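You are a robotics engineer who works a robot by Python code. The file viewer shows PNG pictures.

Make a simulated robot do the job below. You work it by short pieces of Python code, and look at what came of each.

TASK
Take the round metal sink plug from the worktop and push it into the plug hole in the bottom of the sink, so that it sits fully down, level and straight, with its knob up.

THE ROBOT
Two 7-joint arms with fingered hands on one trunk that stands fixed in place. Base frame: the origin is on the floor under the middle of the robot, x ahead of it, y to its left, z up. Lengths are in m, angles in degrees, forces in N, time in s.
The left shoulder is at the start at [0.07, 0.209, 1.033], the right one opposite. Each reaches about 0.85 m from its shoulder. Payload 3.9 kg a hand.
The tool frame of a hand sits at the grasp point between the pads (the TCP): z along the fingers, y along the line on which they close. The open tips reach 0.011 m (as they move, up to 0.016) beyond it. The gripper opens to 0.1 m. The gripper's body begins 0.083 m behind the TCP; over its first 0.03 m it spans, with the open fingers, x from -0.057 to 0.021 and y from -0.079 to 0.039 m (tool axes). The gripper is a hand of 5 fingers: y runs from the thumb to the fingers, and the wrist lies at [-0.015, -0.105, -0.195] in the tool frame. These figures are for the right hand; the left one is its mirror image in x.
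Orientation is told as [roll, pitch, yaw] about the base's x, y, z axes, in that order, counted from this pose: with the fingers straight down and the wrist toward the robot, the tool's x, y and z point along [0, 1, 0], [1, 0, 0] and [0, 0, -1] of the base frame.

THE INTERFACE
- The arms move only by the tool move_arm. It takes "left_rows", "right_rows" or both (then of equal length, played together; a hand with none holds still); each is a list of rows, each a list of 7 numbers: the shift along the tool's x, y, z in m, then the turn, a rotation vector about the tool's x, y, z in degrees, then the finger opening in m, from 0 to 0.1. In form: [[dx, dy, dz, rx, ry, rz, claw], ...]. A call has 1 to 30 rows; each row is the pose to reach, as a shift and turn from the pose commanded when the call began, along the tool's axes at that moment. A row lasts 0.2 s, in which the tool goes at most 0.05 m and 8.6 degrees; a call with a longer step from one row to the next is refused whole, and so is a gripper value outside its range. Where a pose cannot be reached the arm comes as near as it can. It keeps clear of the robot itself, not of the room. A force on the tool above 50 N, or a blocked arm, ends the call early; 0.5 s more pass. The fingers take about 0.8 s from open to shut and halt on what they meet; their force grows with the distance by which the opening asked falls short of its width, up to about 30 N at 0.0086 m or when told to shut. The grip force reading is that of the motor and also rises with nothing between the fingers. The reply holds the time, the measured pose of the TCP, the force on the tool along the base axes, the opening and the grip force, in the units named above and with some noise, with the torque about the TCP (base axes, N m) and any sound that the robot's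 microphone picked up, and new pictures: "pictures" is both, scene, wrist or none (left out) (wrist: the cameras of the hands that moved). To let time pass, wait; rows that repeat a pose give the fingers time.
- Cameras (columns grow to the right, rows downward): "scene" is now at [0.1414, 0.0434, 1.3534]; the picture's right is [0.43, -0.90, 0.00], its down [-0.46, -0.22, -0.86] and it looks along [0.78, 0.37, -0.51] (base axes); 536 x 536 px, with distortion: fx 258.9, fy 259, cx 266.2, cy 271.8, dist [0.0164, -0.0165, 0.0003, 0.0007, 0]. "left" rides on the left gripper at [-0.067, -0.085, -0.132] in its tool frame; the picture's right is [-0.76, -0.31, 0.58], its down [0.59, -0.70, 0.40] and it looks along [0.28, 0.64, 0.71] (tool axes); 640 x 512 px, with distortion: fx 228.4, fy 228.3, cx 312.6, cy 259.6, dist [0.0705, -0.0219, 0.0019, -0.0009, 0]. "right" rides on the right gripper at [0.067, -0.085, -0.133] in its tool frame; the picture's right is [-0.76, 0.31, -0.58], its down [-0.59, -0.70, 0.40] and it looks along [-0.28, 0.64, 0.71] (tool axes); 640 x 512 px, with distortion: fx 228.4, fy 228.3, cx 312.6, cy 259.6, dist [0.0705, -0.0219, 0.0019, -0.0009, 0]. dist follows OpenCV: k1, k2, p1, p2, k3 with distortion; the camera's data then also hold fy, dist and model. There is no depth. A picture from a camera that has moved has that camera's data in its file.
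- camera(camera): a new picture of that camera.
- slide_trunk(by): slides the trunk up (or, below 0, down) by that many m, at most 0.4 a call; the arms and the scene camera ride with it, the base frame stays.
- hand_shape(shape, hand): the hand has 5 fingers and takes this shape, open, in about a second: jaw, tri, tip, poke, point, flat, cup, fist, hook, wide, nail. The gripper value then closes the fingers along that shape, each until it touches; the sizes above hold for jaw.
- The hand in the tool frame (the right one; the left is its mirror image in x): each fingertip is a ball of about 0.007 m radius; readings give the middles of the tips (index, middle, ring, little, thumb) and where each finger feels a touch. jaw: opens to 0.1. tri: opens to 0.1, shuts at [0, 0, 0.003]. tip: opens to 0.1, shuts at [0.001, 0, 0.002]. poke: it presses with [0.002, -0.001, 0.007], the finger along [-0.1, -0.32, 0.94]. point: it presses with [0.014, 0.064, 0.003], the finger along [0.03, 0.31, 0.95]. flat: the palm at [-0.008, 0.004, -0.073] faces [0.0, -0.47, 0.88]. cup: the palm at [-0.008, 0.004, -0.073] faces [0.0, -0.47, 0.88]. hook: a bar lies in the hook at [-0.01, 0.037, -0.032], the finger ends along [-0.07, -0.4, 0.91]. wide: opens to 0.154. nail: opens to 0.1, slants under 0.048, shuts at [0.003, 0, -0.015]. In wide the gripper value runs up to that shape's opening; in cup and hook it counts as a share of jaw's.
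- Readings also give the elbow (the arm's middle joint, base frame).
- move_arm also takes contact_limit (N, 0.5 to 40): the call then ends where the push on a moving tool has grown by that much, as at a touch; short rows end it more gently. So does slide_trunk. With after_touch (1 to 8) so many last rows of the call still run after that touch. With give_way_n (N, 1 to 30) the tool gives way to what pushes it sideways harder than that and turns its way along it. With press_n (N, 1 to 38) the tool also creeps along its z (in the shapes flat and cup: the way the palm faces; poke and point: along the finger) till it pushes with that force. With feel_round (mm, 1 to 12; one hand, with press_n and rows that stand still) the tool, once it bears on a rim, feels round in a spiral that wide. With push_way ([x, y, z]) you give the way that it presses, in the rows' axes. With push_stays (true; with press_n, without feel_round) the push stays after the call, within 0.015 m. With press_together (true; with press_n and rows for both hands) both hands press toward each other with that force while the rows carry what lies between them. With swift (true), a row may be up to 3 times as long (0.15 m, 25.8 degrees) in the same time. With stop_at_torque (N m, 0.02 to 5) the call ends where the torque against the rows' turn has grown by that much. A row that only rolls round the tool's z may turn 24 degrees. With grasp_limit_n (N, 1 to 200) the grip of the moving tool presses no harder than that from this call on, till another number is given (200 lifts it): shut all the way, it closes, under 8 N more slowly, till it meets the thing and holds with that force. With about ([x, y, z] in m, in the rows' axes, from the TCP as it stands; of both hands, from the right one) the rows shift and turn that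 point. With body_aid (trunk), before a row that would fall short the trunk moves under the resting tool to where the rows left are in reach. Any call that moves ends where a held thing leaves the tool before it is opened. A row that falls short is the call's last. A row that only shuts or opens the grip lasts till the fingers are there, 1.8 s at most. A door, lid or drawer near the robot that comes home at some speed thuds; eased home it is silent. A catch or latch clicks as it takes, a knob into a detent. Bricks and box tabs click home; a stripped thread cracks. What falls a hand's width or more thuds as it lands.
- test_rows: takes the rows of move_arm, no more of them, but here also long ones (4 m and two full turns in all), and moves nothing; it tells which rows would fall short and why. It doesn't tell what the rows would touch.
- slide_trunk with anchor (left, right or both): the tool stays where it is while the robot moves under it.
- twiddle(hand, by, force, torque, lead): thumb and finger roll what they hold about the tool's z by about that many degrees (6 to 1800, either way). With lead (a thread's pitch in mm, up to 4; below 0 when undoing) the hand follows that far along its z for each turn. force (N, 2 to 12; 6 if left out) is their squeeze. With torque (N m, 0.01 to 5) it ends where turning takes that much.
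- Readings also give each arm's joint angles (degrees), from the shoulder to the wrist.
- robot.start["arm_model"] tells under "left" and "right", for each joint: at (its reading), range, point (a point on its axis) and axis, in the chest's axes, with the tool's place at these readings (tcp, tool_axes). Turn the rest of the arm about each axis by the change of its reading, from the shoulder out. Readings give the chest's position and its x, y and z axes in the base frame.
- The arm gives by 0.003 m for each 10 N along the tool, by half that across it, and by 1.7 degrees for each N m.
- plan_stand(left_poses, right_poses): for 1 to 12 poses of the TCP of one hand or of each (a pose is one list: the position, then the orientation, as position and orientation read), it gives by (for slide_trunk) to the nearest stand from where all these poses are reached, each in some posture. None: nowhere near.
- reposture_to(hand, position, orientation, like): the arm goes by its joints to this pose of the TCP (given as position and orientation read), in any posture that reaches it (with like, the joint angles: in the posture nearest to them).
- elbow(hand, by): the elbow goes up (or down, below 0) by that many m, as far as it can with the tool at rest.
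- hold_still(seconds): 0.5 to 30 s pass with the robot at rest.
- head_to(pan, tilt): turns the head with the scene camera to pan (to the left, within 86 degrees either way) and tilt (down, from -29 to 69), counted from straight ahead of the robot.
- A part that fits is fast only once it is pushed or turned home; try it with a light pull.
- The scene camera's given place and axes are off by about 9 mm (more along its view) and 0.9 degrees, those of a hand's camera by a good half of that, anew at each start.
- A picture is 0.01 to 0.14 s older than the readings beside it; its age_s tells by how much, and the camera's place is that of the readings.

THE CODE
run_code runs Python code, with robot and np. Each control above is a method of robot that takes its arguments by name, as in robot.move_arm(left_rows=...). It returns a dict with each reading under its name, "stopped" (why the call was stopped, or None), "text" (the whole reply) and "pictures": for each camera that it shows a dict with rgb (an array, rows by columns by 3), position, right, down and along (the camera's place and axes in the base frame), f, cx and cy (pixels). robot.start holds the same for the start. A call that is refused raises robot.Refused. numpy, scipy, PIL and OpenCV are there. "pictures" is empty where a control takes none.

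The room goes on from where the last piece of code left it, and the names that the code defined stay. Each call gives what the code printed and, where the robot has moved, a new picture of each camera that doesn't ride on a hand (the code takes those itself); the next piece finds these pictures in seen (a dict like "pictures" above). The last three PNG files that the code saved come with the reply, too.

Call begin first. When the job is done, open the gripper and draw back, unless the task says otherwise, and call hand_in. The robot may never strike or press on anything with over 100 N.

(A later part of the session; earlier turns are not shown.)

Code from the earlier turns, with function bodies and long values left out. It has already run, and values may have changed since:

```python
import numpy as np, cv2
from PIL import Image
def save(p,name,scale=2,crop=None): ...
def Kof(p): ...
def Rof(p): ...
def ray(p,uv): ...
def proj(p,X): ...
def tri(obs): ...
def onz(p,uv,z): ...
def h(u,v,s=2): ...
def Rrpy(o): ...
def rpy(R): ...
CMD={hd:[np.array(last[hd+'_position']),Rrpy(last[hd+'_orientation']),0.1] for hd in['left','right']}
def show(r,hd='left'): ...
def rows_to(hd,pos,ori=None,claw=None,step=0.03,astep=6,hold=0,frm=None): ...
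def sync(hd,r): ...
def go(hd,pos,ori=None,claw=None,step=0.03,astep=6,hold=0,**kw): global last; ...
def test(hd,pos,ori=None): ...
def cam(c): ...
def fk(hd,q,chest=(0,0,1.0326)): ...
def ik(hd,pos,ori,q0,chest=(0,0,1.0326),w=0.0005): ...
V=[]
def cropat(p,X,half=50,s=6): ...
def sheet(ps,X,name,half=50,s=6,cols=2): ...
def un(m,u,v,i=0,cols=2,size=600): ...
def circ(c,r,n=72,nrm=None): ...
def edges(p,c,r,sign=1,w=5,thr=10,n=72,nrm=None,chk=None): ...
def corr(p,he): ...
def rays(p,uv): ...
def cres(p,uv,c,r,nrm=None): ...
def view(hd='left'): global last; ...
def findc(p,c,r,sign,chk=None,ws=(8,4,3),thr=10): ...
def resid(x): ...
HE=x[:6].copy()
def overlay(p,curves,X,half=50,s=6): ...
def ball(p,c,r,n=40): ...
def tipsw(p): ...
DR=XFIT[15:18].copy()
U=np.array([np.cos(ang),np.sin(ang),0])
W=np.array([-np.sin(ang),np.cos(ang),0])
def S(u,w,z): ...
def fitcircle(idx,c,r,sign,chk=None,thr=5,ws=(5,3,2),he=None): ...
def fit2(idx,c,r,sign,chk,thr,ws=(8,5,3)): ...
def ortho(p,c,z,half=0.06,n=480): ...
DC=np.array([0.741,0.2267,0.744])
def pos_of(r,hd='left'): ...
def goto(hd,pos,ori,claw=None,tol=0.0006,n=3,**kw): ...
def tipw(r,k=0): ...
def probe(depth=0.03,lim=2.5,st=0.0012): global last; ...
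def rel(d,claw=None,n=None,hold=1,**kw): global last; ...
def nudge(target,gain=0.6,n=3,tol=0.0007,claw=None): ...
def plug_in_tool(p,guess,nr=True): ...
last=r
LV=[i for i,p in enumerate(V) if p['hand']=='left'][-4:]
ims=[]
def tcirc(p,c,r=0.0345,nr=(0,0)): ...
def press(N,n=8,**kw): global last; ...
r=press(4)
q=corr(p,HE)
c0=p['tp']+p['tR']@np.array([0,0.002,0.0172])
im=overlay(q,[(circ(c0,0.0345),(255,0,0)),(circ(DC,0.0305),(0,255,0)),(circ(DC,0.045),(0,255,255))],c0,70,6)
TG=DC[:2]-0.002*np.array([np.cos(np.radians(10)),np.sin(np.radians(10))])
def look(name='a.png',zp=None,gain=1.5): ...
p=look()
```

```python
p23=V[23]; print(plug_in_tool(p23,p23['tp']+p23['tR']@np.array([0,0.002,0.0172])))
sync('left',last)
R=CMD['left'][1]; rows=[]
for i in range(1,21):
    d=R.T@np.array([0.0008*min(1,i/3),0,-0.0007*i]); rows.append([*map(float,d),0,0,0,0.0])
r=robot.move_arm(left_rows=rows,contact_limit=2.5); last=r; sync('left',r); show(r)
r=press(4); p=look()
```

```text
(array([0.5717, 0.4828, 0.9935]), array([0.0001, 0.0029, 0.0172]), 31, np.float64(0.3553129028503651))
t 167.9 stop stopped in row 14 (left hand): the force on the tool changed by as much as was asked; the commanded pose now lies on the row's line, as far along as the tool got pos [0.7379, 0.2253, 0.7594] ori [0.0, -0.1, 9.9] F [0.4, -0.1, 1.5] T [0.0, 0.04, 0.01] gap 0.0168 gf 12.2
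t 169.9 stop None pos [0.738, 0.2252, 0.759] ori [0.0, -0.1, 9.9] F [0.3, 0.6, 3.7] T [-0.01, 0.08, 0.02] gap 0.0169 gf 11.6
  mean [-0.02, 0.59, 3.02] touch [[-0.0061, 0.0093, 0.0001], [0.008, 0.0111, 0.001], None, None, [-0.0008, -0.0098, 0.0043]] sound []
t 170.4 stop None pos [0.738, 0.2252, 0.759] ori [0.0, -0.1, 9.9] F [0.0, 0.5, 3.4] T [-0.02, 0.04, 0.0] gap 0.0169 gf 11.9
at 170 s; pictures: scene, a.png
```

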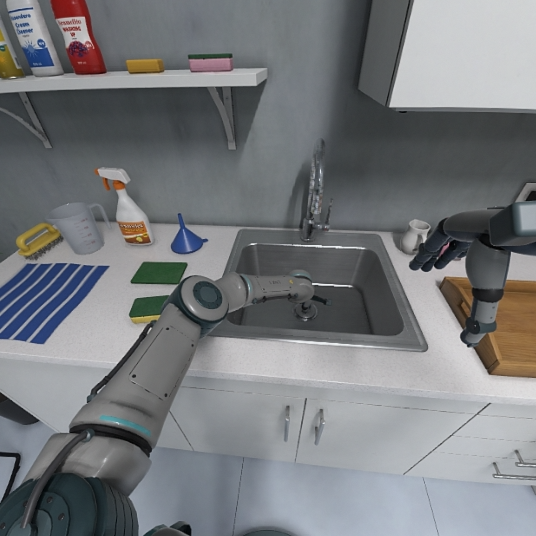

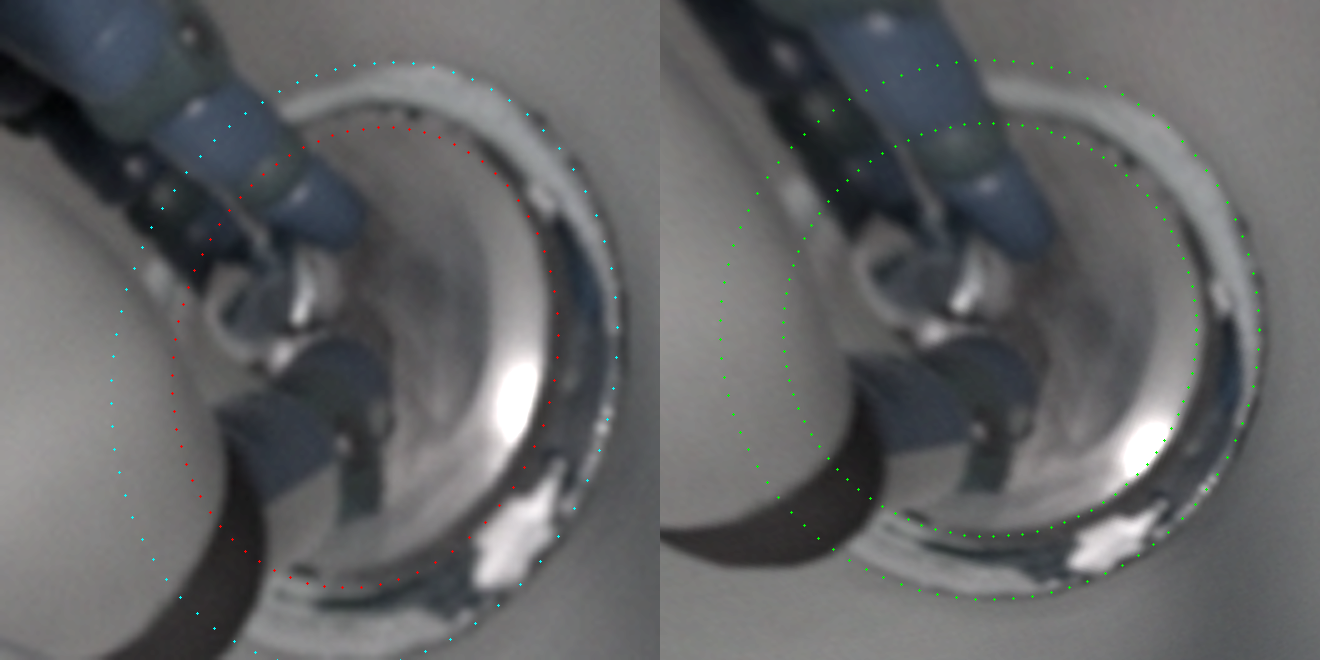

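```python
r=press(10,n=10); print([l for l in r['text'].split('\n') if not l.startswith(('left_','right_','chest','trunk','head'))])
r=press(18,n=10); print([l for l in r['text'].split('\n') if not l.startswith(('left_','right_','chest','trunk','head'))], r['left_fingertips'])
p=look()
```

```text
t 172.8 stop None pos [0.7382, 0.2255, 0.757] ori [-0.1, -0.2, 9.9] F [-0.5, 1.2, 9.9] T [-0.06, 0.09, 0.02] gap 0.0171 gf 11.8
  mean [-0.33, 0.08, 8.79] touch [[-0.0058, 0.0101, -0.0001], [0.0082, 0.012, 0.0029], None, None, [-0.0019, -0.0116, 0.0053]] sound []
['t: 172.8', "left joints allow a turn about the tool's z of: [10.0, -40.0]"]
t 174.9 stop None pos [0.7382, 0.2256, 0.7568] ori [-0.1, -0.4, 9.9] F [-3.2, 0.3, 17.3] T [-0.06, 0.2, -0.02] gap 0.0182 gf 11.8
  mean [-2.26, 0.73, 16.66] touch [[-0.0061, 0.0098, -0.0001], [0.0091, 0.0126, 0.0039], None, None, [-0.0025, -0.0111, 0.0071]] sound []
['t: 174.9', "left joints allow a turn about the tool's z of: [10.0, -40.0]"] [[-0.0089, 0.0129, 0.0033], [0.0092, 0.0144, 0.0036], [0.023, -0.0193, -0.055], [0.0324, -0.0168, -0.0629], [0.0004, -0.0117, 0.0013]]
t 175.5 stop None pos [0.7382, 0.2256, 0.7568] ori [-0.1, -0.4, 9.9] F [-1.4, 0.7, 17.9] T [-0.1, 0.22, -0.01] gap 0.0182 gf 12.2
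at 175 s; pictures: scene, a.png
```

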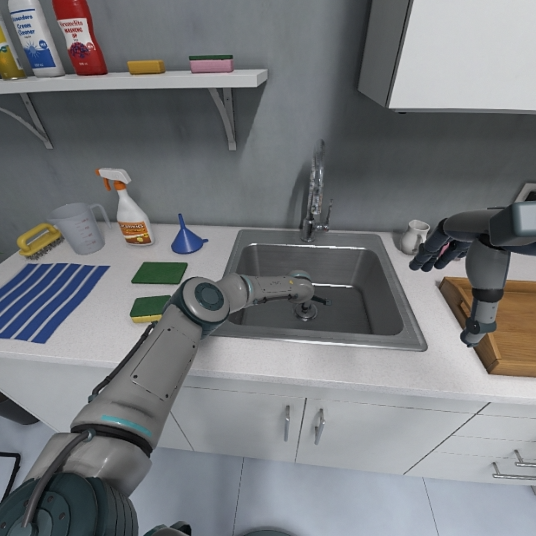

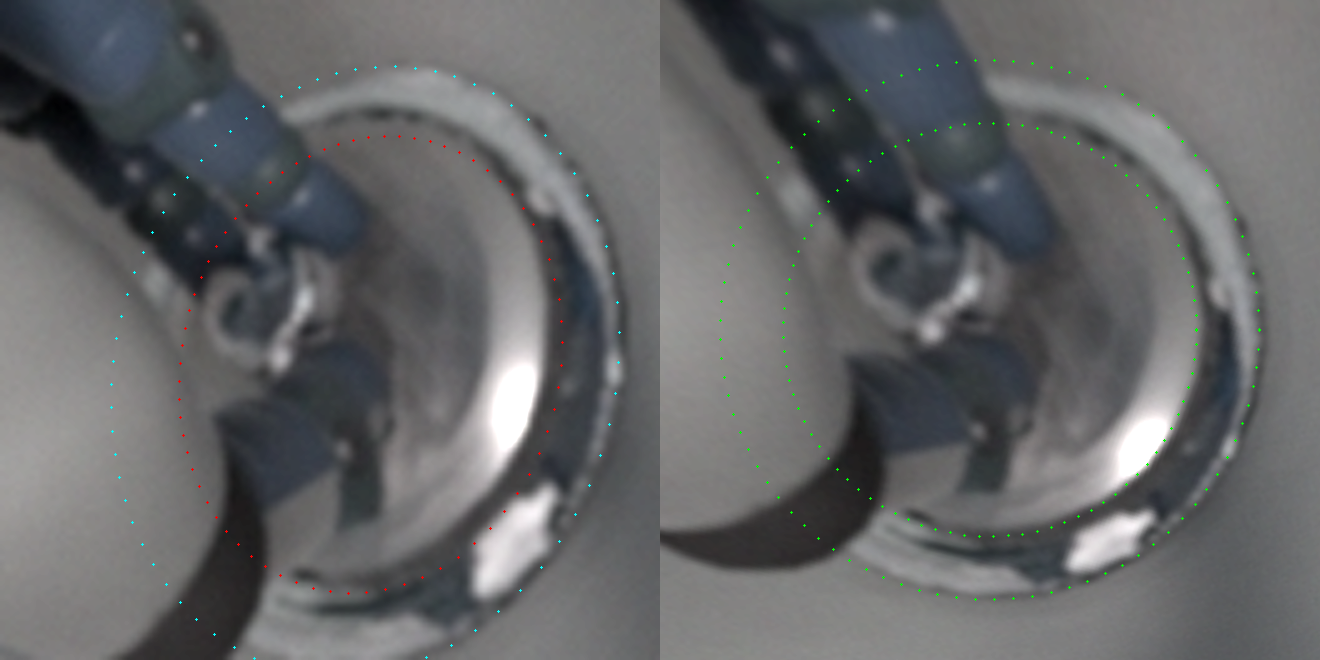

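```python
r=press(2,n=8)
r=robot.move_arm(left_rows=[[0,0,-0.0005,0,0,0,c] for c in [0.015,0.02,0.025,0.03,0.036,0.036]]); last=r; sync('left',r); CMD['left'][2]=0.036; show(r)
rel([0,0,0.04],n=8); show(last)
n1=len(V)
DR0=DR.copy()
for pos,ori in [(S(-0.02,0.03,0.805),[0,0,10]),(S(-0.01,0.045,0.805),[0,0,40]),(S(-0.06,0.02,0.80),[0,-15,10]),(S(-0.04,0.04,0.81),[0,0,-25])]:
    rows,_,_=rows_to('left',pos,ori); t=robot.test_rows(left_rows=rows)['text']
    if 'every row' not in t: print(t); continue
    r=go('left',pos,ori,claw=0.07,step=0.015,astep=5,hold=1); view()
    if r['stopped']: break
def orthosheet(idx,z,name,gain=1.5,cols=2,n=600,half=0.055,rs=(0.0345,0.045)):
    ims=[]
    for i in idx:
        q=corr(V[i],HE); o=np.clip(ortho(q,DC,z,half,n)*gain,0,255).astype(np.uint8).copy(); m=(n-1)/2
        for rr in rs:
            for a in np.linspace(0,2*np.pi,60): cv2.circle(o,(int(round(m+rr/half*m*np.cos(a))),int(round(m+rr/half*m*np.sin(a)))),1,(0,255,0),-1)
        d=q['position']-DC; cv2.line(o,(60,60),(int(60-d[1]*300),int(60-d[0]*300)),(255,255,0),1); cv2.circle(o,(60,60),3,(255,255,0),-1)
        ims.append(o)
    while len(ims)%cols: ims.append(np.zeros_like(ims[0]))
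    Image.fromarray(np.vstack([np.hstack(ims[i:i+cols]) for i in range(0,len(ims),cols)])).save(name)
orthosheet(range(n1,len(V)),0.744,'a.png'); print(n1,len(V))
```

```text
t 177.2 stop None pos [0.7379, 0.2255, 0.757] ori [-0.1, 0.0, 9.9] F [0.3, -0.1, 1.0] T [0.01, 0.04, -0.03] gap 0.0172 gf 12.2
  mean [-0.23, 0.44, 4.29] touch [[-0.0058, 0.0108, 0.0003], [0.0087, 0.0116, 0.0017], None, None, [-0.0022, -0.0092, 0.0031]] sound []
t 179.8 stop None pos [0.7383, 0.2248, 0.7587] ori [-0.1, 0.0, 9.9] F [2.0, -0.8, 2.0] T [0.0, 0.05, 0.02] gap 0.0377 gf 0.1
t 181.8 stop None pos [0.7369, 0.2236, 0.7947] ori [0.0, 0.0, 9.9] F [-0.1, 0.4, 0.6] T [0.01, -0.02, -0.02] gap 0.0354 gf 0.0
t 182.9 stop None pos [0.7143, 0.2516, 0.8085] ori [0.0, -0.2, 10.3] F [-0.4, -0.1, 0.0] T [0.01, 0.01, -0.02] gap 0.0691 gf 0.1
t 185.2 stop None pos [0.717, 0.2715, 0.8076] ori [0.2, 0.0, 40.3] F [0.2, -0.5, 0.3] T [-0.02, 0.0, -0.03] gap 0.0691 gf 0.2
t 187.5 stop None pos [0.6803, 0.226, 0.8014] ori [0.1, -15.0, 9.9] F [-0.2, -0.5, -0.1] T [0.0, -0.01, 0.01] gap 0.0691 gf 0.1
t 190.0 stop None pos [0.6909, 0.2527, 0.8124] ori [0.2, 0.3, -24.7] F [-0.4, 0.0, -0.1] T [-0.06, -0.05, -0.02] gap 0.0691 gf 0.1
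33 37
at 191 s; pictures: scene, a.png
```

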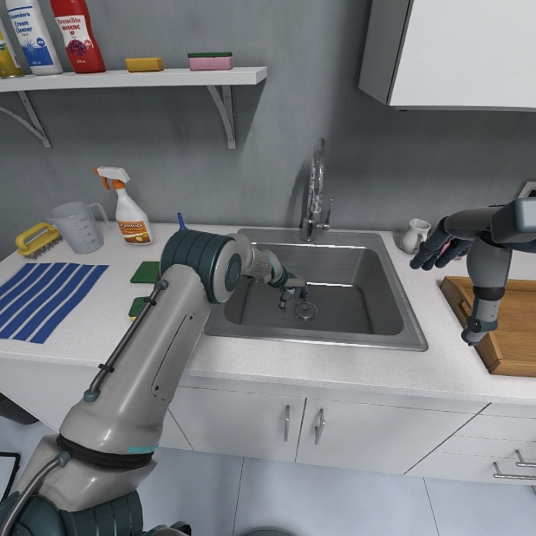

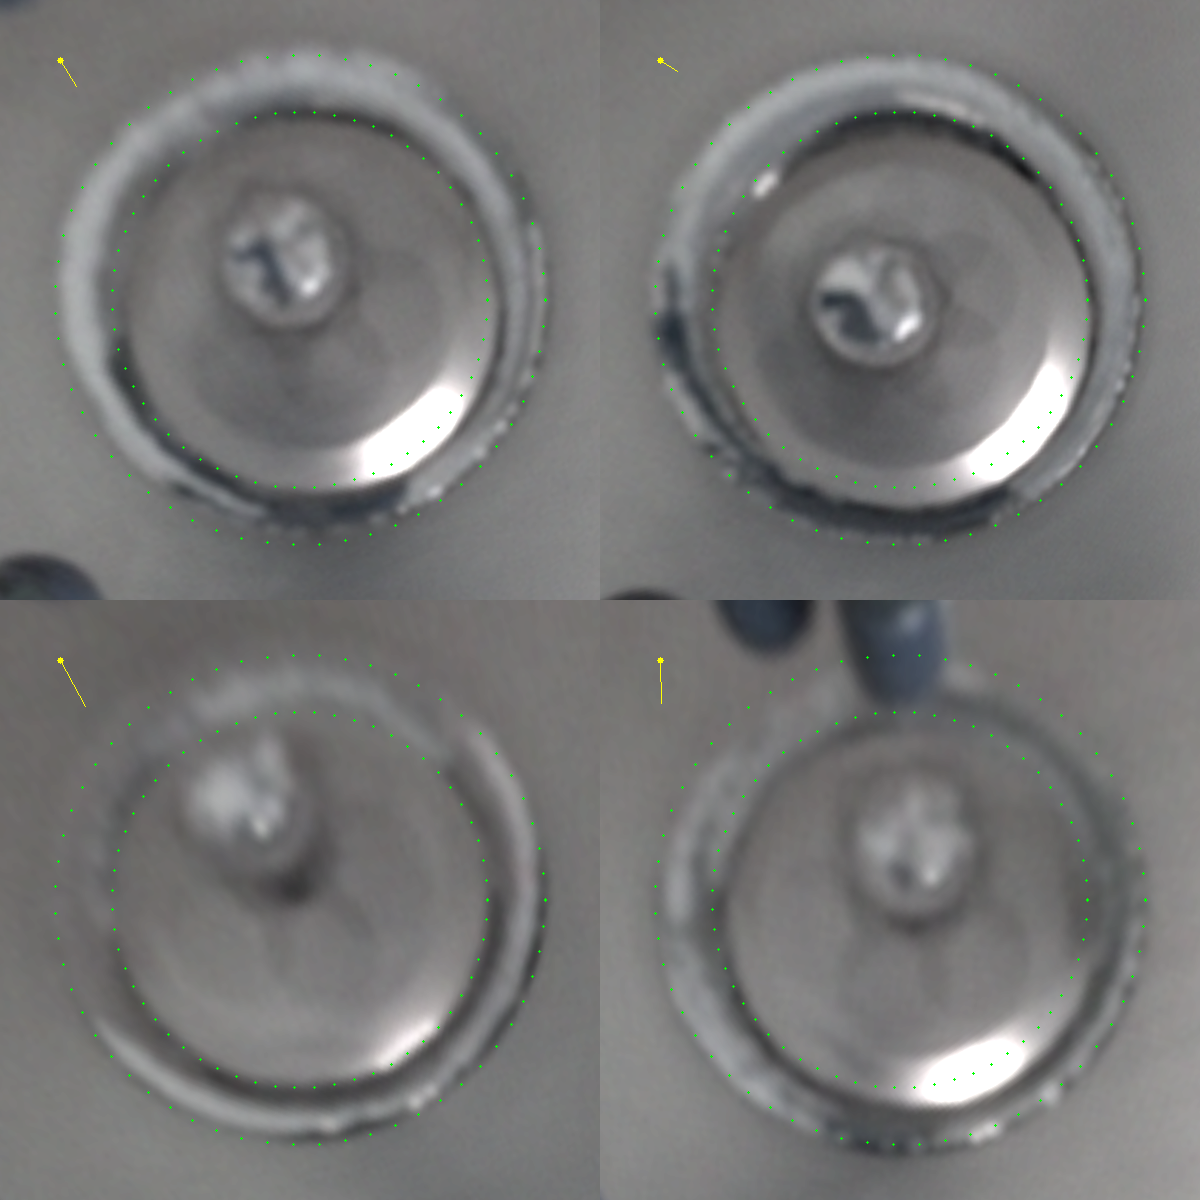

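```python
def o2w(u,v,z=0.744,n=600,half=0.055):
    m=(n-1)/2; return np.array([DC[0]-(v-m)/m*half,DC[1]-(u-m)/m*half,z])
obs=[]
for i,uv in zip(range(33,37),[(283,261),(272,305),(245,200),(315,243)]):
    q=corr(V[i],HE); obs.append((q,proj(q,o2w(*uv))[0]))
K2,res=tri(obs); print(K2,res,K2-DC)
print(sheet([corr(V[i],HE) for i in range(33,37)],DC,'a.png',half=60,s=5))
im=np.array(Image.open('a.png')); Image.fromarray(np.clip(im*1.6,0,255).astype(np.uint8)).save('a.png')
print(last['left_joint angles'],last['left_elbow'])
```

```text
[0.7359 0.2239 0.7664] [0.0014, 0.0009, 0.0004, 0.0014] [-0.0051 -0.0028  0.0224]
[(314, 236, 5), (352, 252, 5), (292, 232, 5), (280, 224, 5)]
[113.4, 9.4, -4.9, 66.2, -131.9, 29.5, 90.7] [0.3452, 0.2587, 1.2175]
at 191 s; pictures: a.png
```

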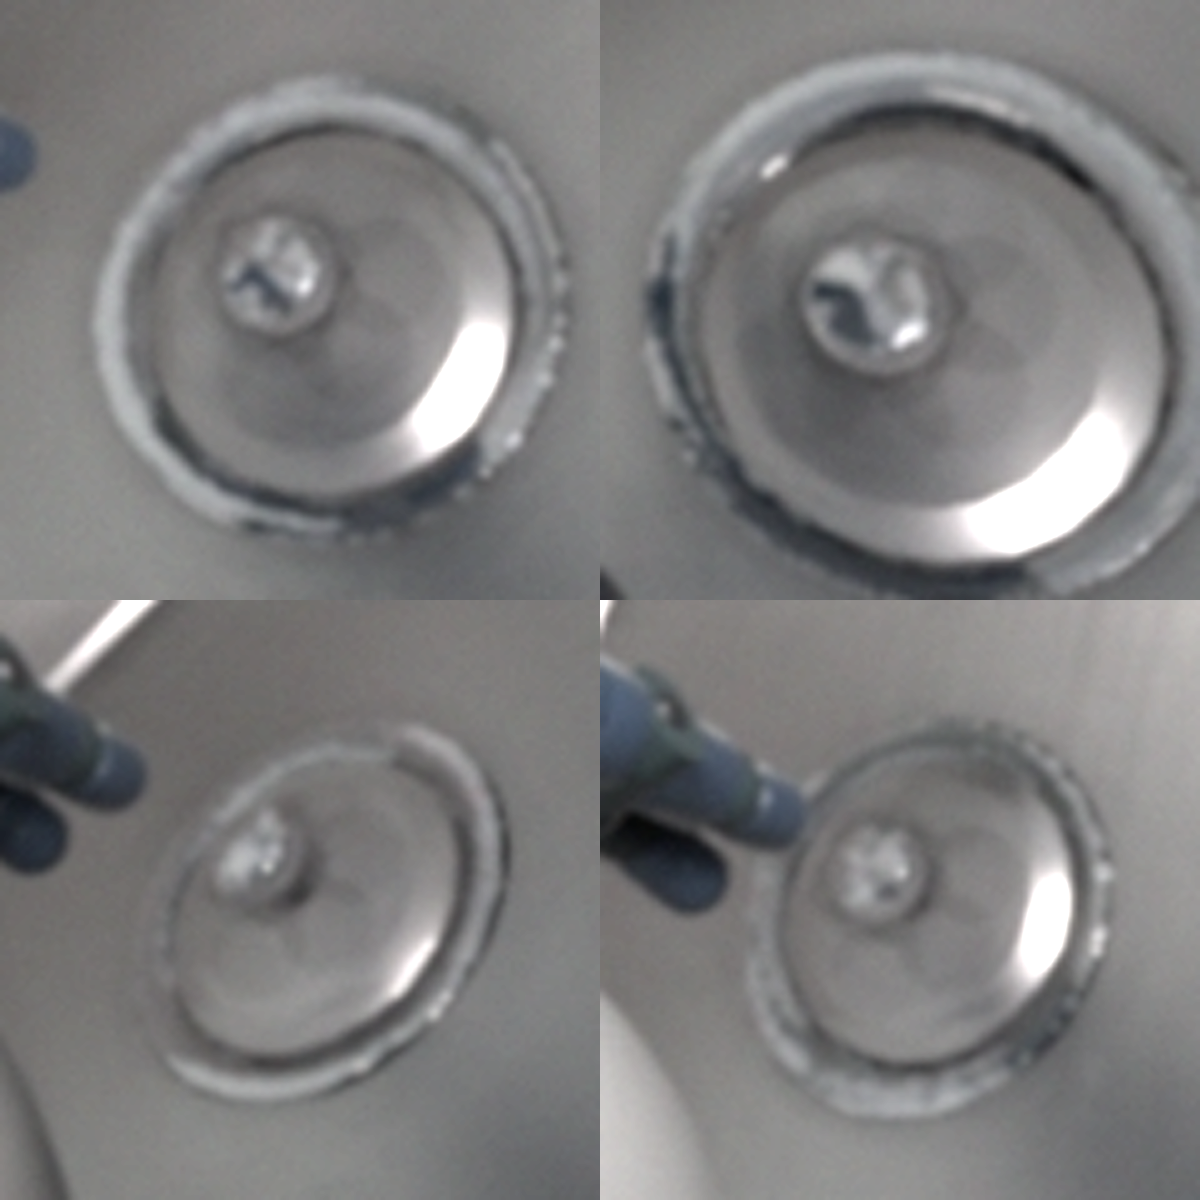

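```python
sync('left',last)
test('left',[K2[0],K2[1],0.795],[0,0,10])
go('left',[K2[0]-0.001,K2[1]+0.001,0.795],[0,0,10],claw=0.036,step=0.012,astep=4,hold=2); print(last['left_joint angles'],last['left_elbow'])
sync('left',last)
nudge([K2[0],K2[1]+0.0005,0.778])
p=look()
```

```text
every row is in reach
left fingertips at the last pose, as now bent (base frame): [[0.78, 0.223, 0.792], [0.777, 0.24, 0.792], [0.716, 0.245, 0.836], [0.715, 0.254, 0.843], [0.694, 0.217, 0.792]]
t 192.9 stop None pos [0.7351, 0.2244, 0.7962] ori [-0.3, -0.2, 9.8] F [0.0, -0.8, -0.4] T [-0.02, -0.05, -0.01] gap 0.0365 gf 0.1
[101.8, -16.4, -32.1, 57.7, -122.4, 22.7, 148.0] [0.3474, 0.1414, 1.1645]
t 195.6 stop None pos [0.7364, 0.2247, 0.7771] ori [-0.2, -0.1, 9.8] F [-0.8, -0.4, -1.5] T [0.0, 0.01, 0.03] gap 0.0365 gf 0.2
t 196.1 stop None pos [0.7364, 0.2248, 0.7788] ori [-0.2, -0.2, 9.8] F [-0.5, 0.7, -0.2] T [-0.03, 0.01, -0.01] gap 0.0365 gf 0.1
at 196 s; pictures: scene, a.png
```

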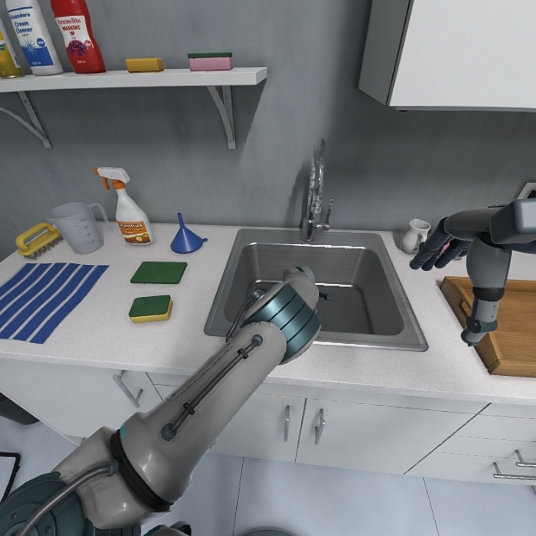

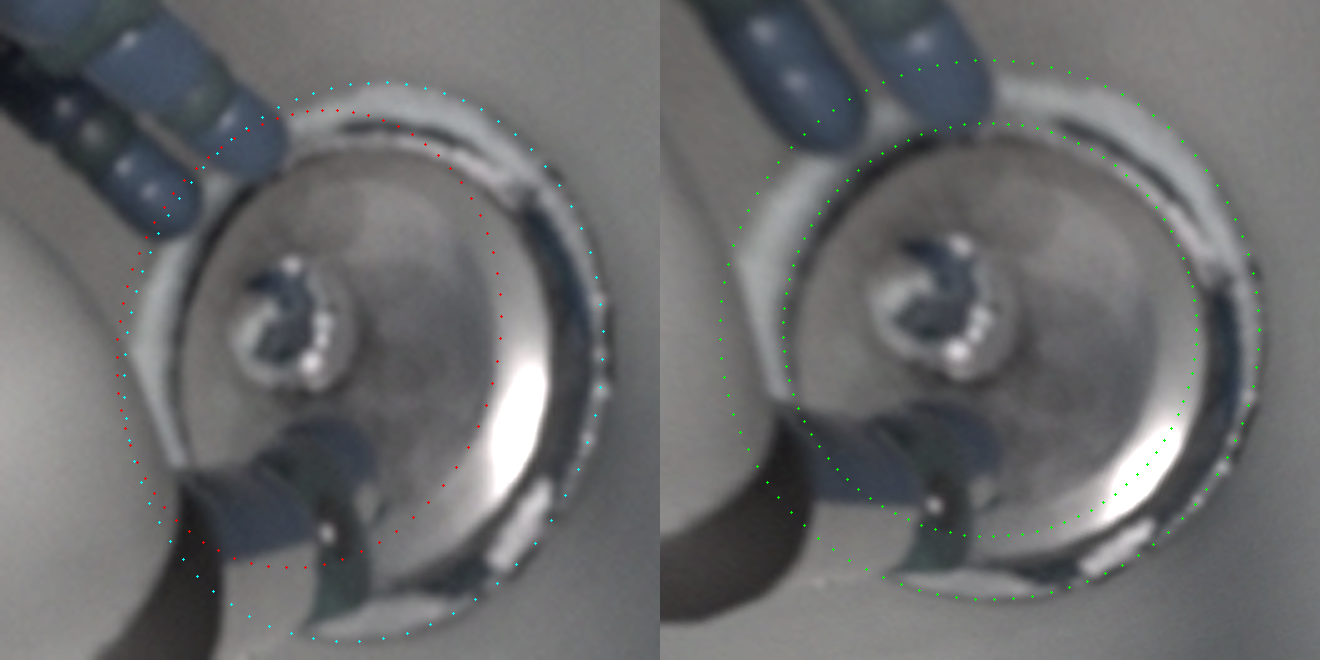

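```python
sync('left',last)
r=probe(0.026,lim=2.0,st=0.001); show(r); print(r['left_fingertips'],r.get('left_touch'))
p=look(); print(last['left_joint angles'])
```

```text
PROBE tip [0.7622 0.2194 0.7554] bottom 0.7484 stopped in row 23 (left hand): the force on the tool changed by as much as was asked; the commanded pose now lies on the row's line, as far along as the tool got [-0.4, -0.7, 0.7]
t 201.1 stop stopped in row 23 (left hand): the force on the tool changed by as much as was asked; the commanded pose now lies on the row's line, as far along as the tool got pos [0.7365, 0.2238, 0.7596] ori [-0.2, -0.1, 9.8] F [-0.4, -0.7, 0.7] T [-0.04, 0.03, 0.03] gap 0.0351 gf 0.0
[[-0.0087, 0.0246, 0.0043], [0.0096, 0.0252, 0.0028], [0.0233, -0.0163, -0.0412], [0.033, -0.0151, -0.0482], [-0.0003, -0.0257, 0.0034]] [None, None, None, None, [-0.0036, -0.0287, 0.0133]]
t 201.7 stop None pos [0.7365, 0.2238, 0.7597] ori [-0.2, -0.1, 9.8] F [0.2, -0.6, 1.6] T [0.02, 0.03, -0.03] gap 0.0348 gf 0.1
[95.4, -15.3, -34.1, 52.1, -121.1, 21.3, 149.4]
at 202 s; pictures: scene, a.png
```

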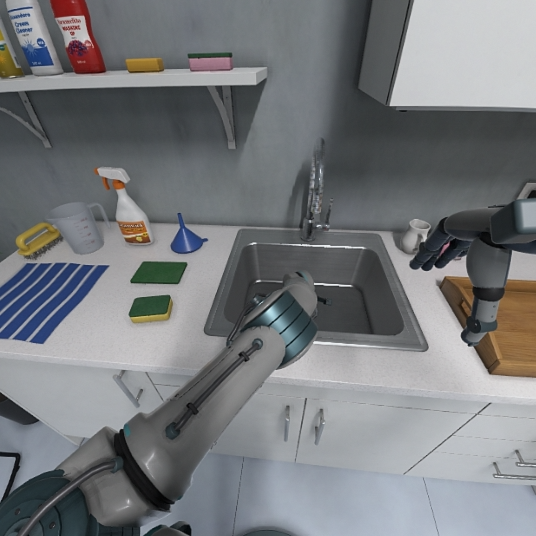

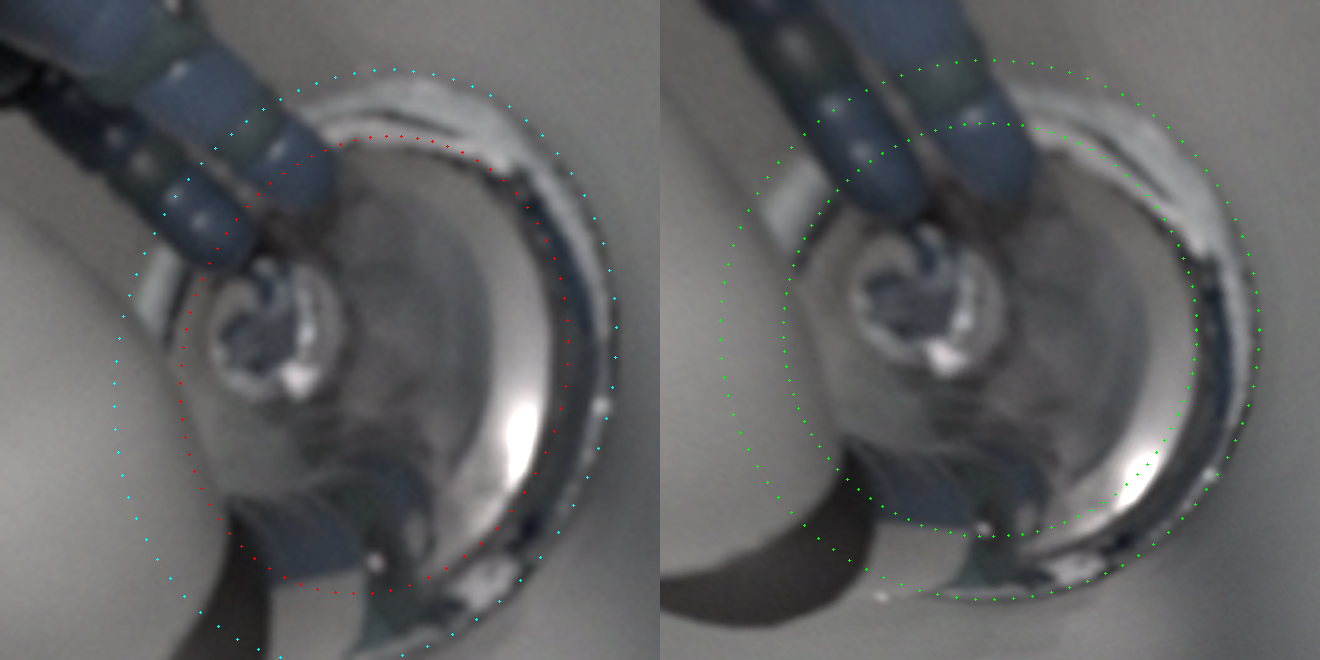

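```python
rel([0,0,0.002],hold=2); show(last)
rows=[[0,0,0,0,0,0,c] for c in [0.03,0.025,0.02,0.015,0.01,0.005,0,0,0,0]]
r=robot.move_arm(left_rows=rows,grasp_limit_n=12); last=r; sync('left',r); CMD['left'][2]=0.0; show(r); print(r['left_touch'],r['left_fingertips'])
r=press(3,n=6)
p=look('b.png')
def drag(d,N=3,n=3,hold=4):
    global last
    R=CMD['left'][1]; dd=R.T@np.array([d[0],d[1],0.])
    rows=[[*map(float,dd*(i+1)/n),0,0,0,0.0] for i in range(n)]; rows+=[rows[-1]]*hold
    r=robot.move_arm(left_rows=rows,press_n=N); last=r; sync('left',r)
    print(r['left_position'],'F',r.get('left_mean force'),r['left_wrist_force'],'T',r['left_torque'],r['stopped'],[l for l in r['text'].split('\n') if not l.startswith(('t:','left','right','chest','trunk','head'))]); return r
for k in range(3): drag([0.0015,0.0006])
p=look()
```

```text
t 202.4 stop None pos [0.7354, 0.2245, 0.7595] ori [-0.2, -0.2, 9.8] F [0.5, 0.5, -0.4] T [-0.01, -0.01, -0.02] gap 0.0372 gf 0.1
t 205.9 stop None pos [0.7354, 0.2245, 0.7595] ori [-0.2, -0.2, 9.8] F [-0.3, -0.2, -0.1] T [-0.02, -0.01, 0.02] gap 0.0151 gf 11.9
[[-0.0057, 0.0091, 0.0006], [0.007, 0.0105, 0.0009], None, None, [-0.0002, -0.0081, 0.0023]] [[-0.0095, 0.0126, 0.0022], [0.0091, 0.0135, 0.0028], [0.0224, -0.0203, -0.0554], [0.0316, -0.0167, -0.0636], [-0.001, -0.0137, 0.0016]]
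t 207.3 stop None pos [0.737, 0.2245, 0.7584] ori [-0.2, -0.2, 9.8] F [0.0, 0.2, 1.9] T [0.0, 0.02, -0.02] gap 0.0146 gf 11.8
  mean [-0.04, 0.07, 1.8] touch [[-0.0066, 0.0088, 0.0003], [0.0082, 0.0118, 0.003], None, None, [0.0006, -0.0073, 0.0003]] sound []
t 207.9 stop None pos [0.7369, 0.2245, 0.7584] ori [-0.2, -0.2, 9.8] F [-1.2, -0.2, 1.2] T [0.0, -0.02, -0.02] gap 0.0146 gf 11.8
[0.7379, 0.2252, 0.7584] F [-1.21, -0.12, 2.7] [-1.3, -0.2, 2.2] T [0.0, 0.06, 0.03] None []
[0.7395, 0.2239, 0.7581] F [-1.86, -0.7, 2.73] [-1.9, -1.8, 2.6] T [-0.05, 0.08, -0.02] None []
[0.741, 0.2257, 0.7581] F [-1.5, -0.7, 2.81] [-0.5, -1.0, 1.3] T [0.01, 0.05, -0.01] None []
t 213.4 stop None pos [0.7412, 0.2259, 0.7579] ori [-0.3, -0.3, 9.7] F [-1.8, -0.6, 1.9] T [0.04, 0.04, 0.01] gap 0.0134 gf 12.0
at 213 s; pictures: scene, b.png, a.png
```

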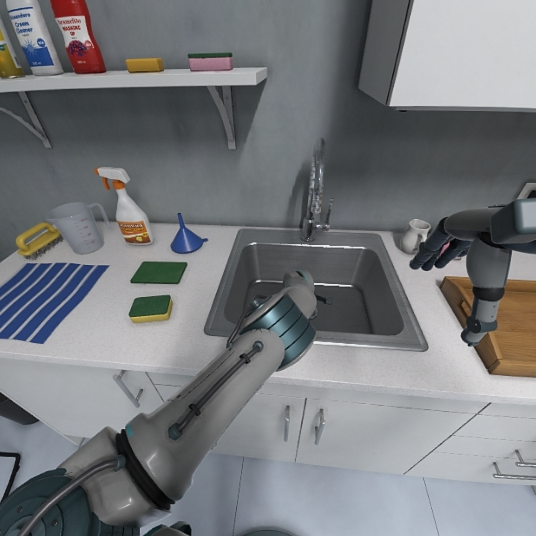

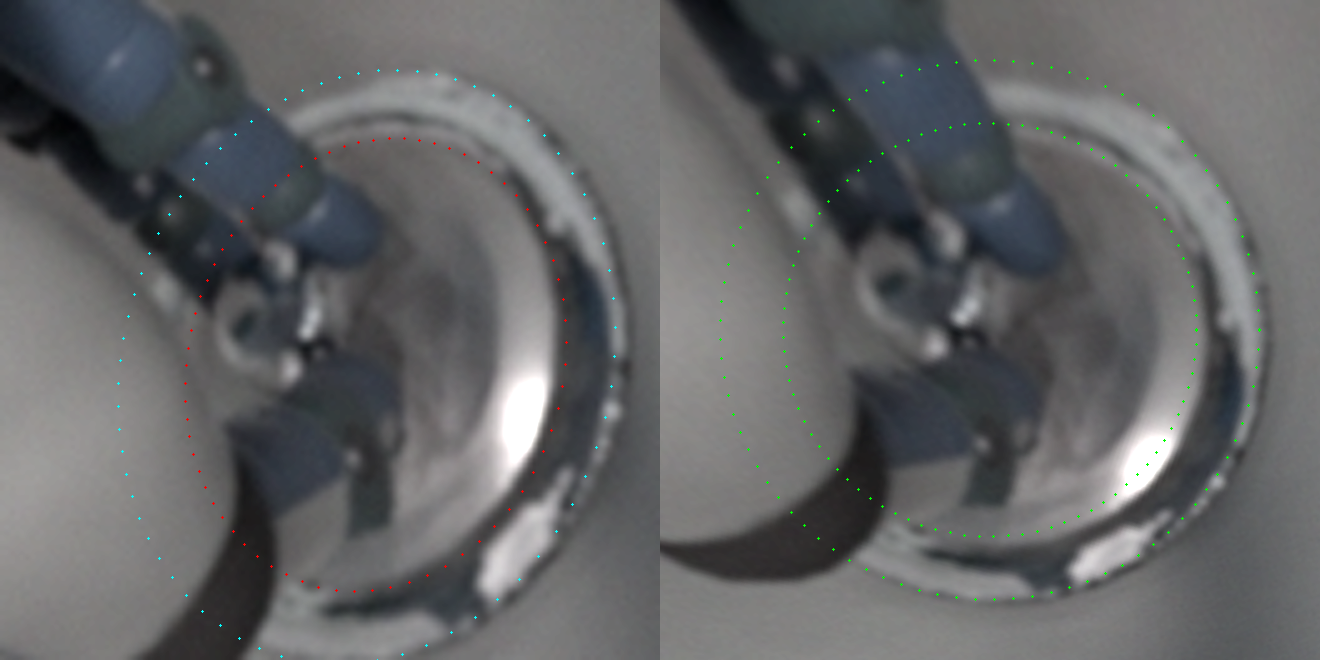

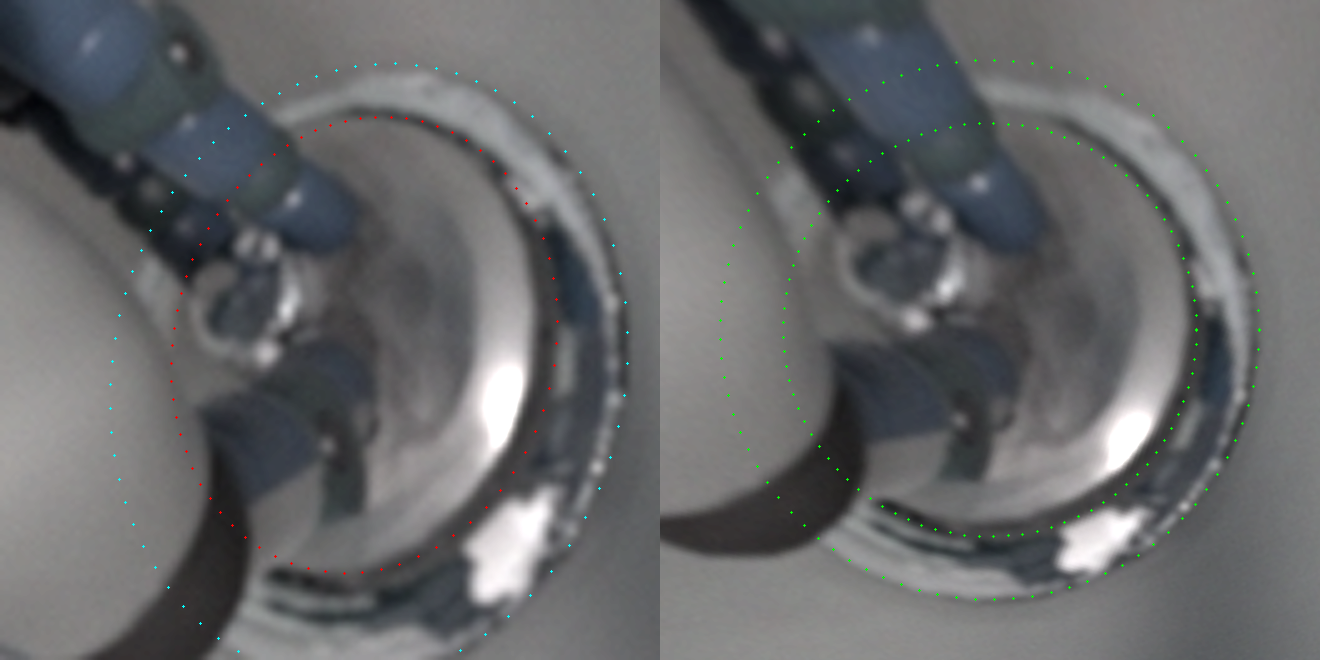

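```python
def sweep(d,n,lim=4.5):
    for k in range(n):
        r=drag(d,n=2,hold=3); F=np.array(r.get('left_mean force') or r['left_wrist_force'])
        if np.hypot(*F[:2])>lim or r['stopped']: print('  wall?'); break
print('+x'); sweep([0.002,0],5)
p=look('a.png')
```

```text
+x
[0.7421, 0.2266, 0.7587] F [-0.87, -1.06, 2.78] [-0.3, -0.8, 2.2] T [0.0, -0.01, -0.02] None []
[0.7451, 0.2259, 0.7583] F [-2.43, 0.23, 3.06] [-2.9, -0.3, 2.6] T [-0.01, -0.01, -0.03] None []
[0.7467, 0.2268, 0.7578] F [-2.1, 0.38, 2.93] [-2.2, -0.6, 1.0] T [0.05, 0.02, 0.01] None []
[0.7496, 0.2249, 0.7581] F [-2.18, -0.41, 3.29] [-2.4, -0.2, 2.7] T [0.0, 0.04, 0.0] None []
[0.7506, 0.2265, 0.7577] F [-1.79, 0.16, 3.16] [-1.5, 0.1, 3.3] T [0.0, 0.0, -0.02] None []
t 220.3 stop None pos [0.7507, 0.2265, 0.7577] ori [-0.3, -0.3, 9.7] F [-1.5, -0.3, 2.6] T [0.0, 0.06, -0.02] gap 0.0145 gf 12.0
at 220 s; pictures: scene, a.png
```

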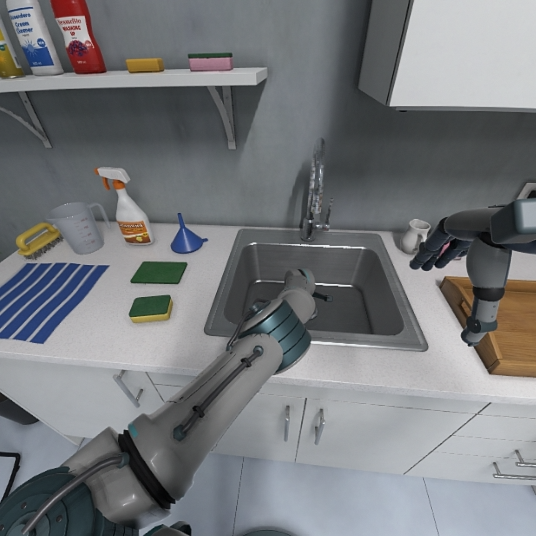

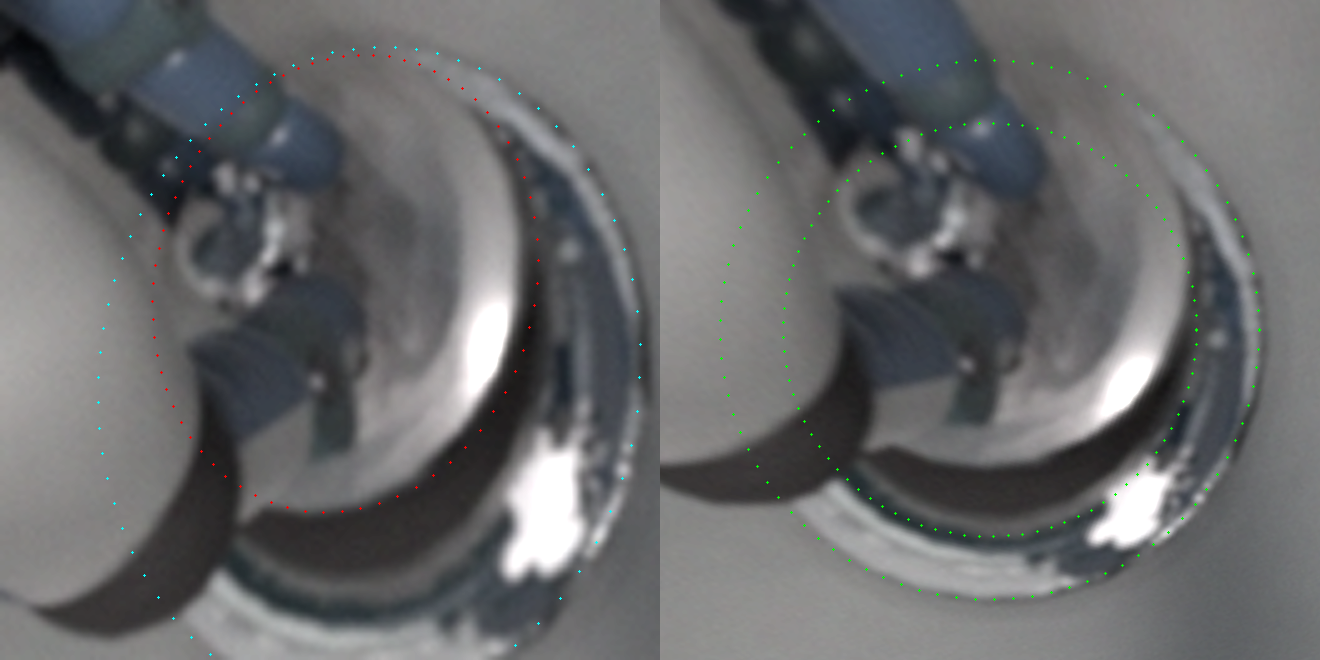

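```python
rel([0,0,0.003],hold=2); show(last)
nudge([0.7388,0.2262,0.7608],gain=0.7,n=4)
r=press(3,n=8)
p=look('b.png')
def extra(r): return [l for l in r['text'].split('\n') if not l.startswith(('t:','left_','right_','chest','trunk','head'))]
r=robot.move_arm(left_rows=[[0,0,0,0,0,0,0.0]]*10,press_n=20,feel_round=3); last=r; sync('left',r); show(r); print(extra(r),r.get('left_touch'))
p=look('a.png')
```

```text
t 221.1 stop None pos [0.7517, 0.2259, 0.7595] ori [-0.3, -0.3, 9.7] F [-0.3, 0.0, 0.1] T [0.02, 0.01, -0.03] gap 0.0145 gf 12.6
t 224.4 stop None pos [0.7376, 0.227, 0.7609] ori [-0.3, -0.3, 9.7] F [1.1, -0.1, -0.3] T [0.01, -0.01, 0.04] gap 0.0161 gf 11.8
t 226.1 stop None pos [0.7382, 0.2249, 0.7579] ori [-0.2, -0.4, 9.7] F [-0.5, 0.3, 2.4] T [0.06, 0.06, -0.02] gap 0.0163 gf 12.2
  mean [-0.14, -0.27, 1.6] touch [[-0.0061, 0.01, -0.0004], [0.0098, 0.0129, 0.0038], None, None, [-0.0009, -0.0088, 0.0026]] sound []
t 226.6 stop None pos [0.7382, 0.2249, 0.7579] ori [-0.2, -0.4, 9.7] F [0.3, -0.2, 3.1] T [0.04, 0.06, -0.01] gap 0.0163 gf 12.3
t 243.4 stop None pos [0.7381, 0.2248, 0.758] ori [-0.2, -0.4, 9.6] F [-0.5, -0.8, 4.9] T [0.04, 0.04, -0.06] gap 0.0146 gf 11.4
["left joints allow a turn about the tool's z of: [40.0, -10.0]", 'the left tool went since the first touch: [-0.0002, 0.0, 0.0002]'] [[-0.0071, 0.0094, -0.0006], [0.0097, 0.013, 0.0048], None, None, [-0.0018, -0.0107, 0.0044]]
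t 243.9 stop None pos [0.7382, 0.2248, 0.758] ori [-0.3, -0.3, 9.6] F [-0.5, 0.3, 4.9] T [-0.03, 0.06, -0.02] gap 0.0147 gf 12.1
at 244 s; pictures: scene, b.png, a.png
```

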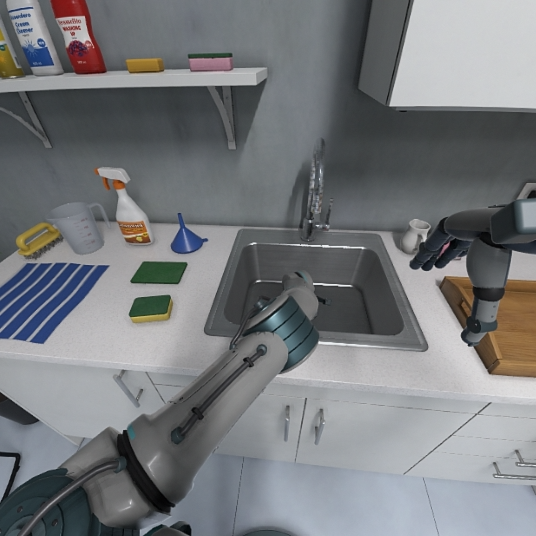

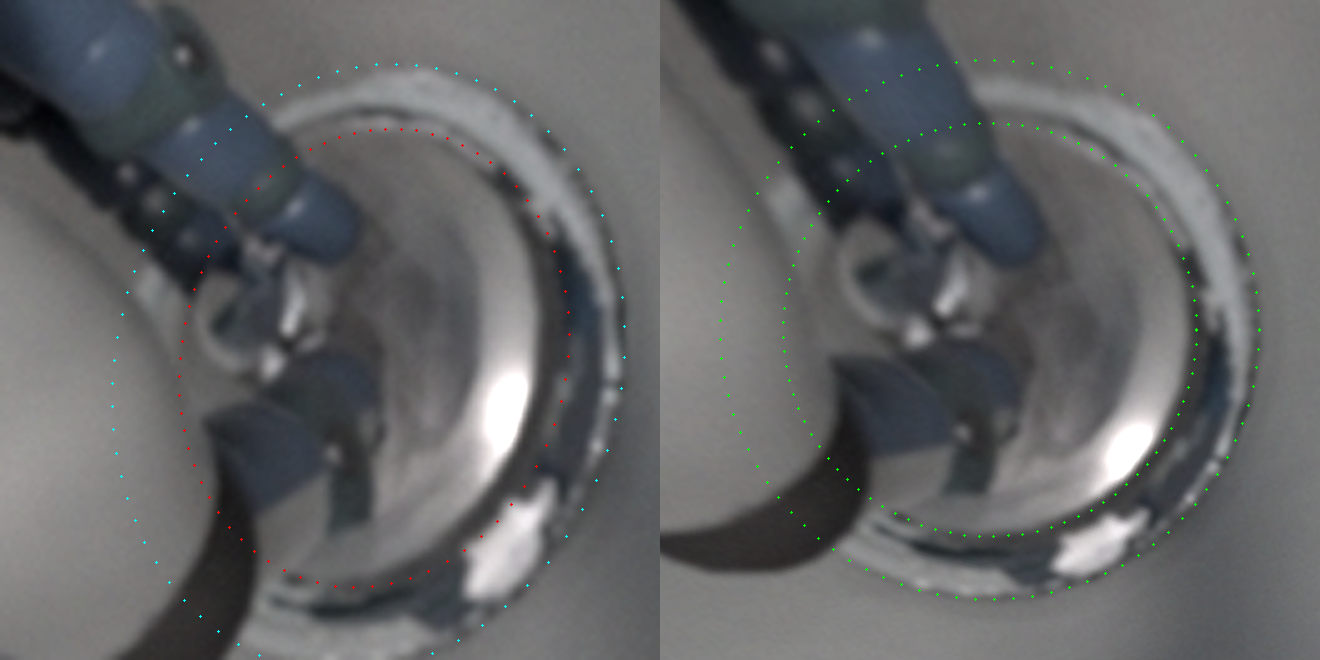

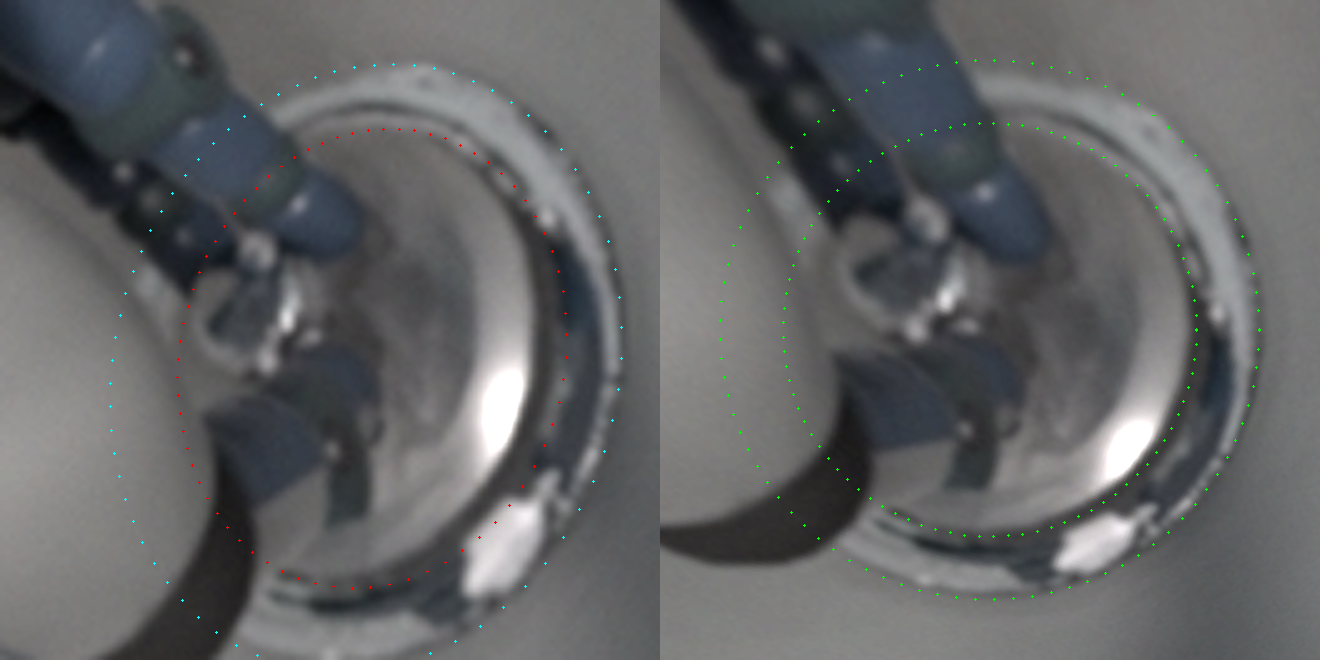

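```python
def release():
    global last
    r=press(1,n=8)
    rows=[[0,0,-0.001,0,0,0,0.0],[0,0,-0.0015,0,0,0,0.019],[0,0,-0.003,0,0,0,0.019],[0,0,-0.003,0,0,0,0.023],[0,0,-0.005,0,0,0,0.027],[0,0,-0.006,0,0,0,0.036],[0,0,-0.006,0,0,0,0.036]]
    r=robot.move_arm(left_rows=rows); last=r; sync('left',r); CMD['left'][2]=0.036; show(r); print(r.get('left_touch'))
release()
p=look('b.png')
rel([0,0,0.04],n=8); show(last)
go('right',[0.40,-0.12,1.22],[0,0,28],step=0.02); sync('left',last)
Rt=Rrpy([0,0,10]); TOP=DC+Rt@np.array([0.06,0.078,0]); TOP[2]=0.80; print(TOP,(TOP-DR)@U,(TOP-DR)@W)
test('left',TOP,[0,0,10]); print(last['left_joint angles'])
```

```text
t 245.7 stop None pos [0.7378, 0.2247, 0.758] ori [-0.3, -0.3, 9.7] F [-0.2, 0.4, 1.6] T [0.01, 0.06, 0.01] gap 0.0147 gf 11.9
  mean [-0.04, 0.01, 1.31] touch [[-0.0068, 0.0088, -0.0002], [0.0096, 0.0135, 0.0035], None, None, [-0.0015, -0.0092, 0.0032]] sound []
t 247.8 stop None pos [0.7379, 0.2256, 0.7643] ori [-0.3, -0.3, 9.7] F [0.5, -0.4, -0.1] T [0.02, 0.03, 0.0] gap 0.0364 gf 0.1
None
t 248.3 stop None pos [0.7379, 0.2256, 0.7643] ori [-0.3, -0.3, 9.7] F [0.3, 0.1, 0.0] T [-0.02, 0.03, 0.02] gap 0.0364 gf 0.0
t 250.2 stop None pos [0.7394, 0.2257, 0.8019] ori [-0.3, -0.3, 9.7] F [0.1, -0.5, -0.9] T [0.01, 0.01, 0.02] gap 0.0364 gf 0.1
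t 251.7 stop None pos [0.3984, -0.1184, 1.2168] ori [0.2, -0.1, 28.4] F [-0.1, 0.2, -0.2] T [0.02, 0.0, 0.01] gap 0.1001 gf 0.1
[0.8074 0.2993 0.8   ] 0.08605032825395291 0.03826496630323208
left hand would fall short: row 3, 4 (row 3: the arm is stretched; short by 0.007 m and 0.0 degrees; no clear posture reaches the last pose from here; with body_aid the robot looks for a place from which the rows are in reach)
left fingertips at the last pose, as now bent (base frame): [[0.832, 0.295, 0.797], [0.829, 0.313, 0.797], [0.785, 0.32, 0.842], [0.784, 0.329, 0.85], [0.78, 0.295, 0.798]]
[100.0, -18.9, -38.9, 57.0, -116.0, 26.9, 145.0]
at 252 s; pictures: scene, b.png
```

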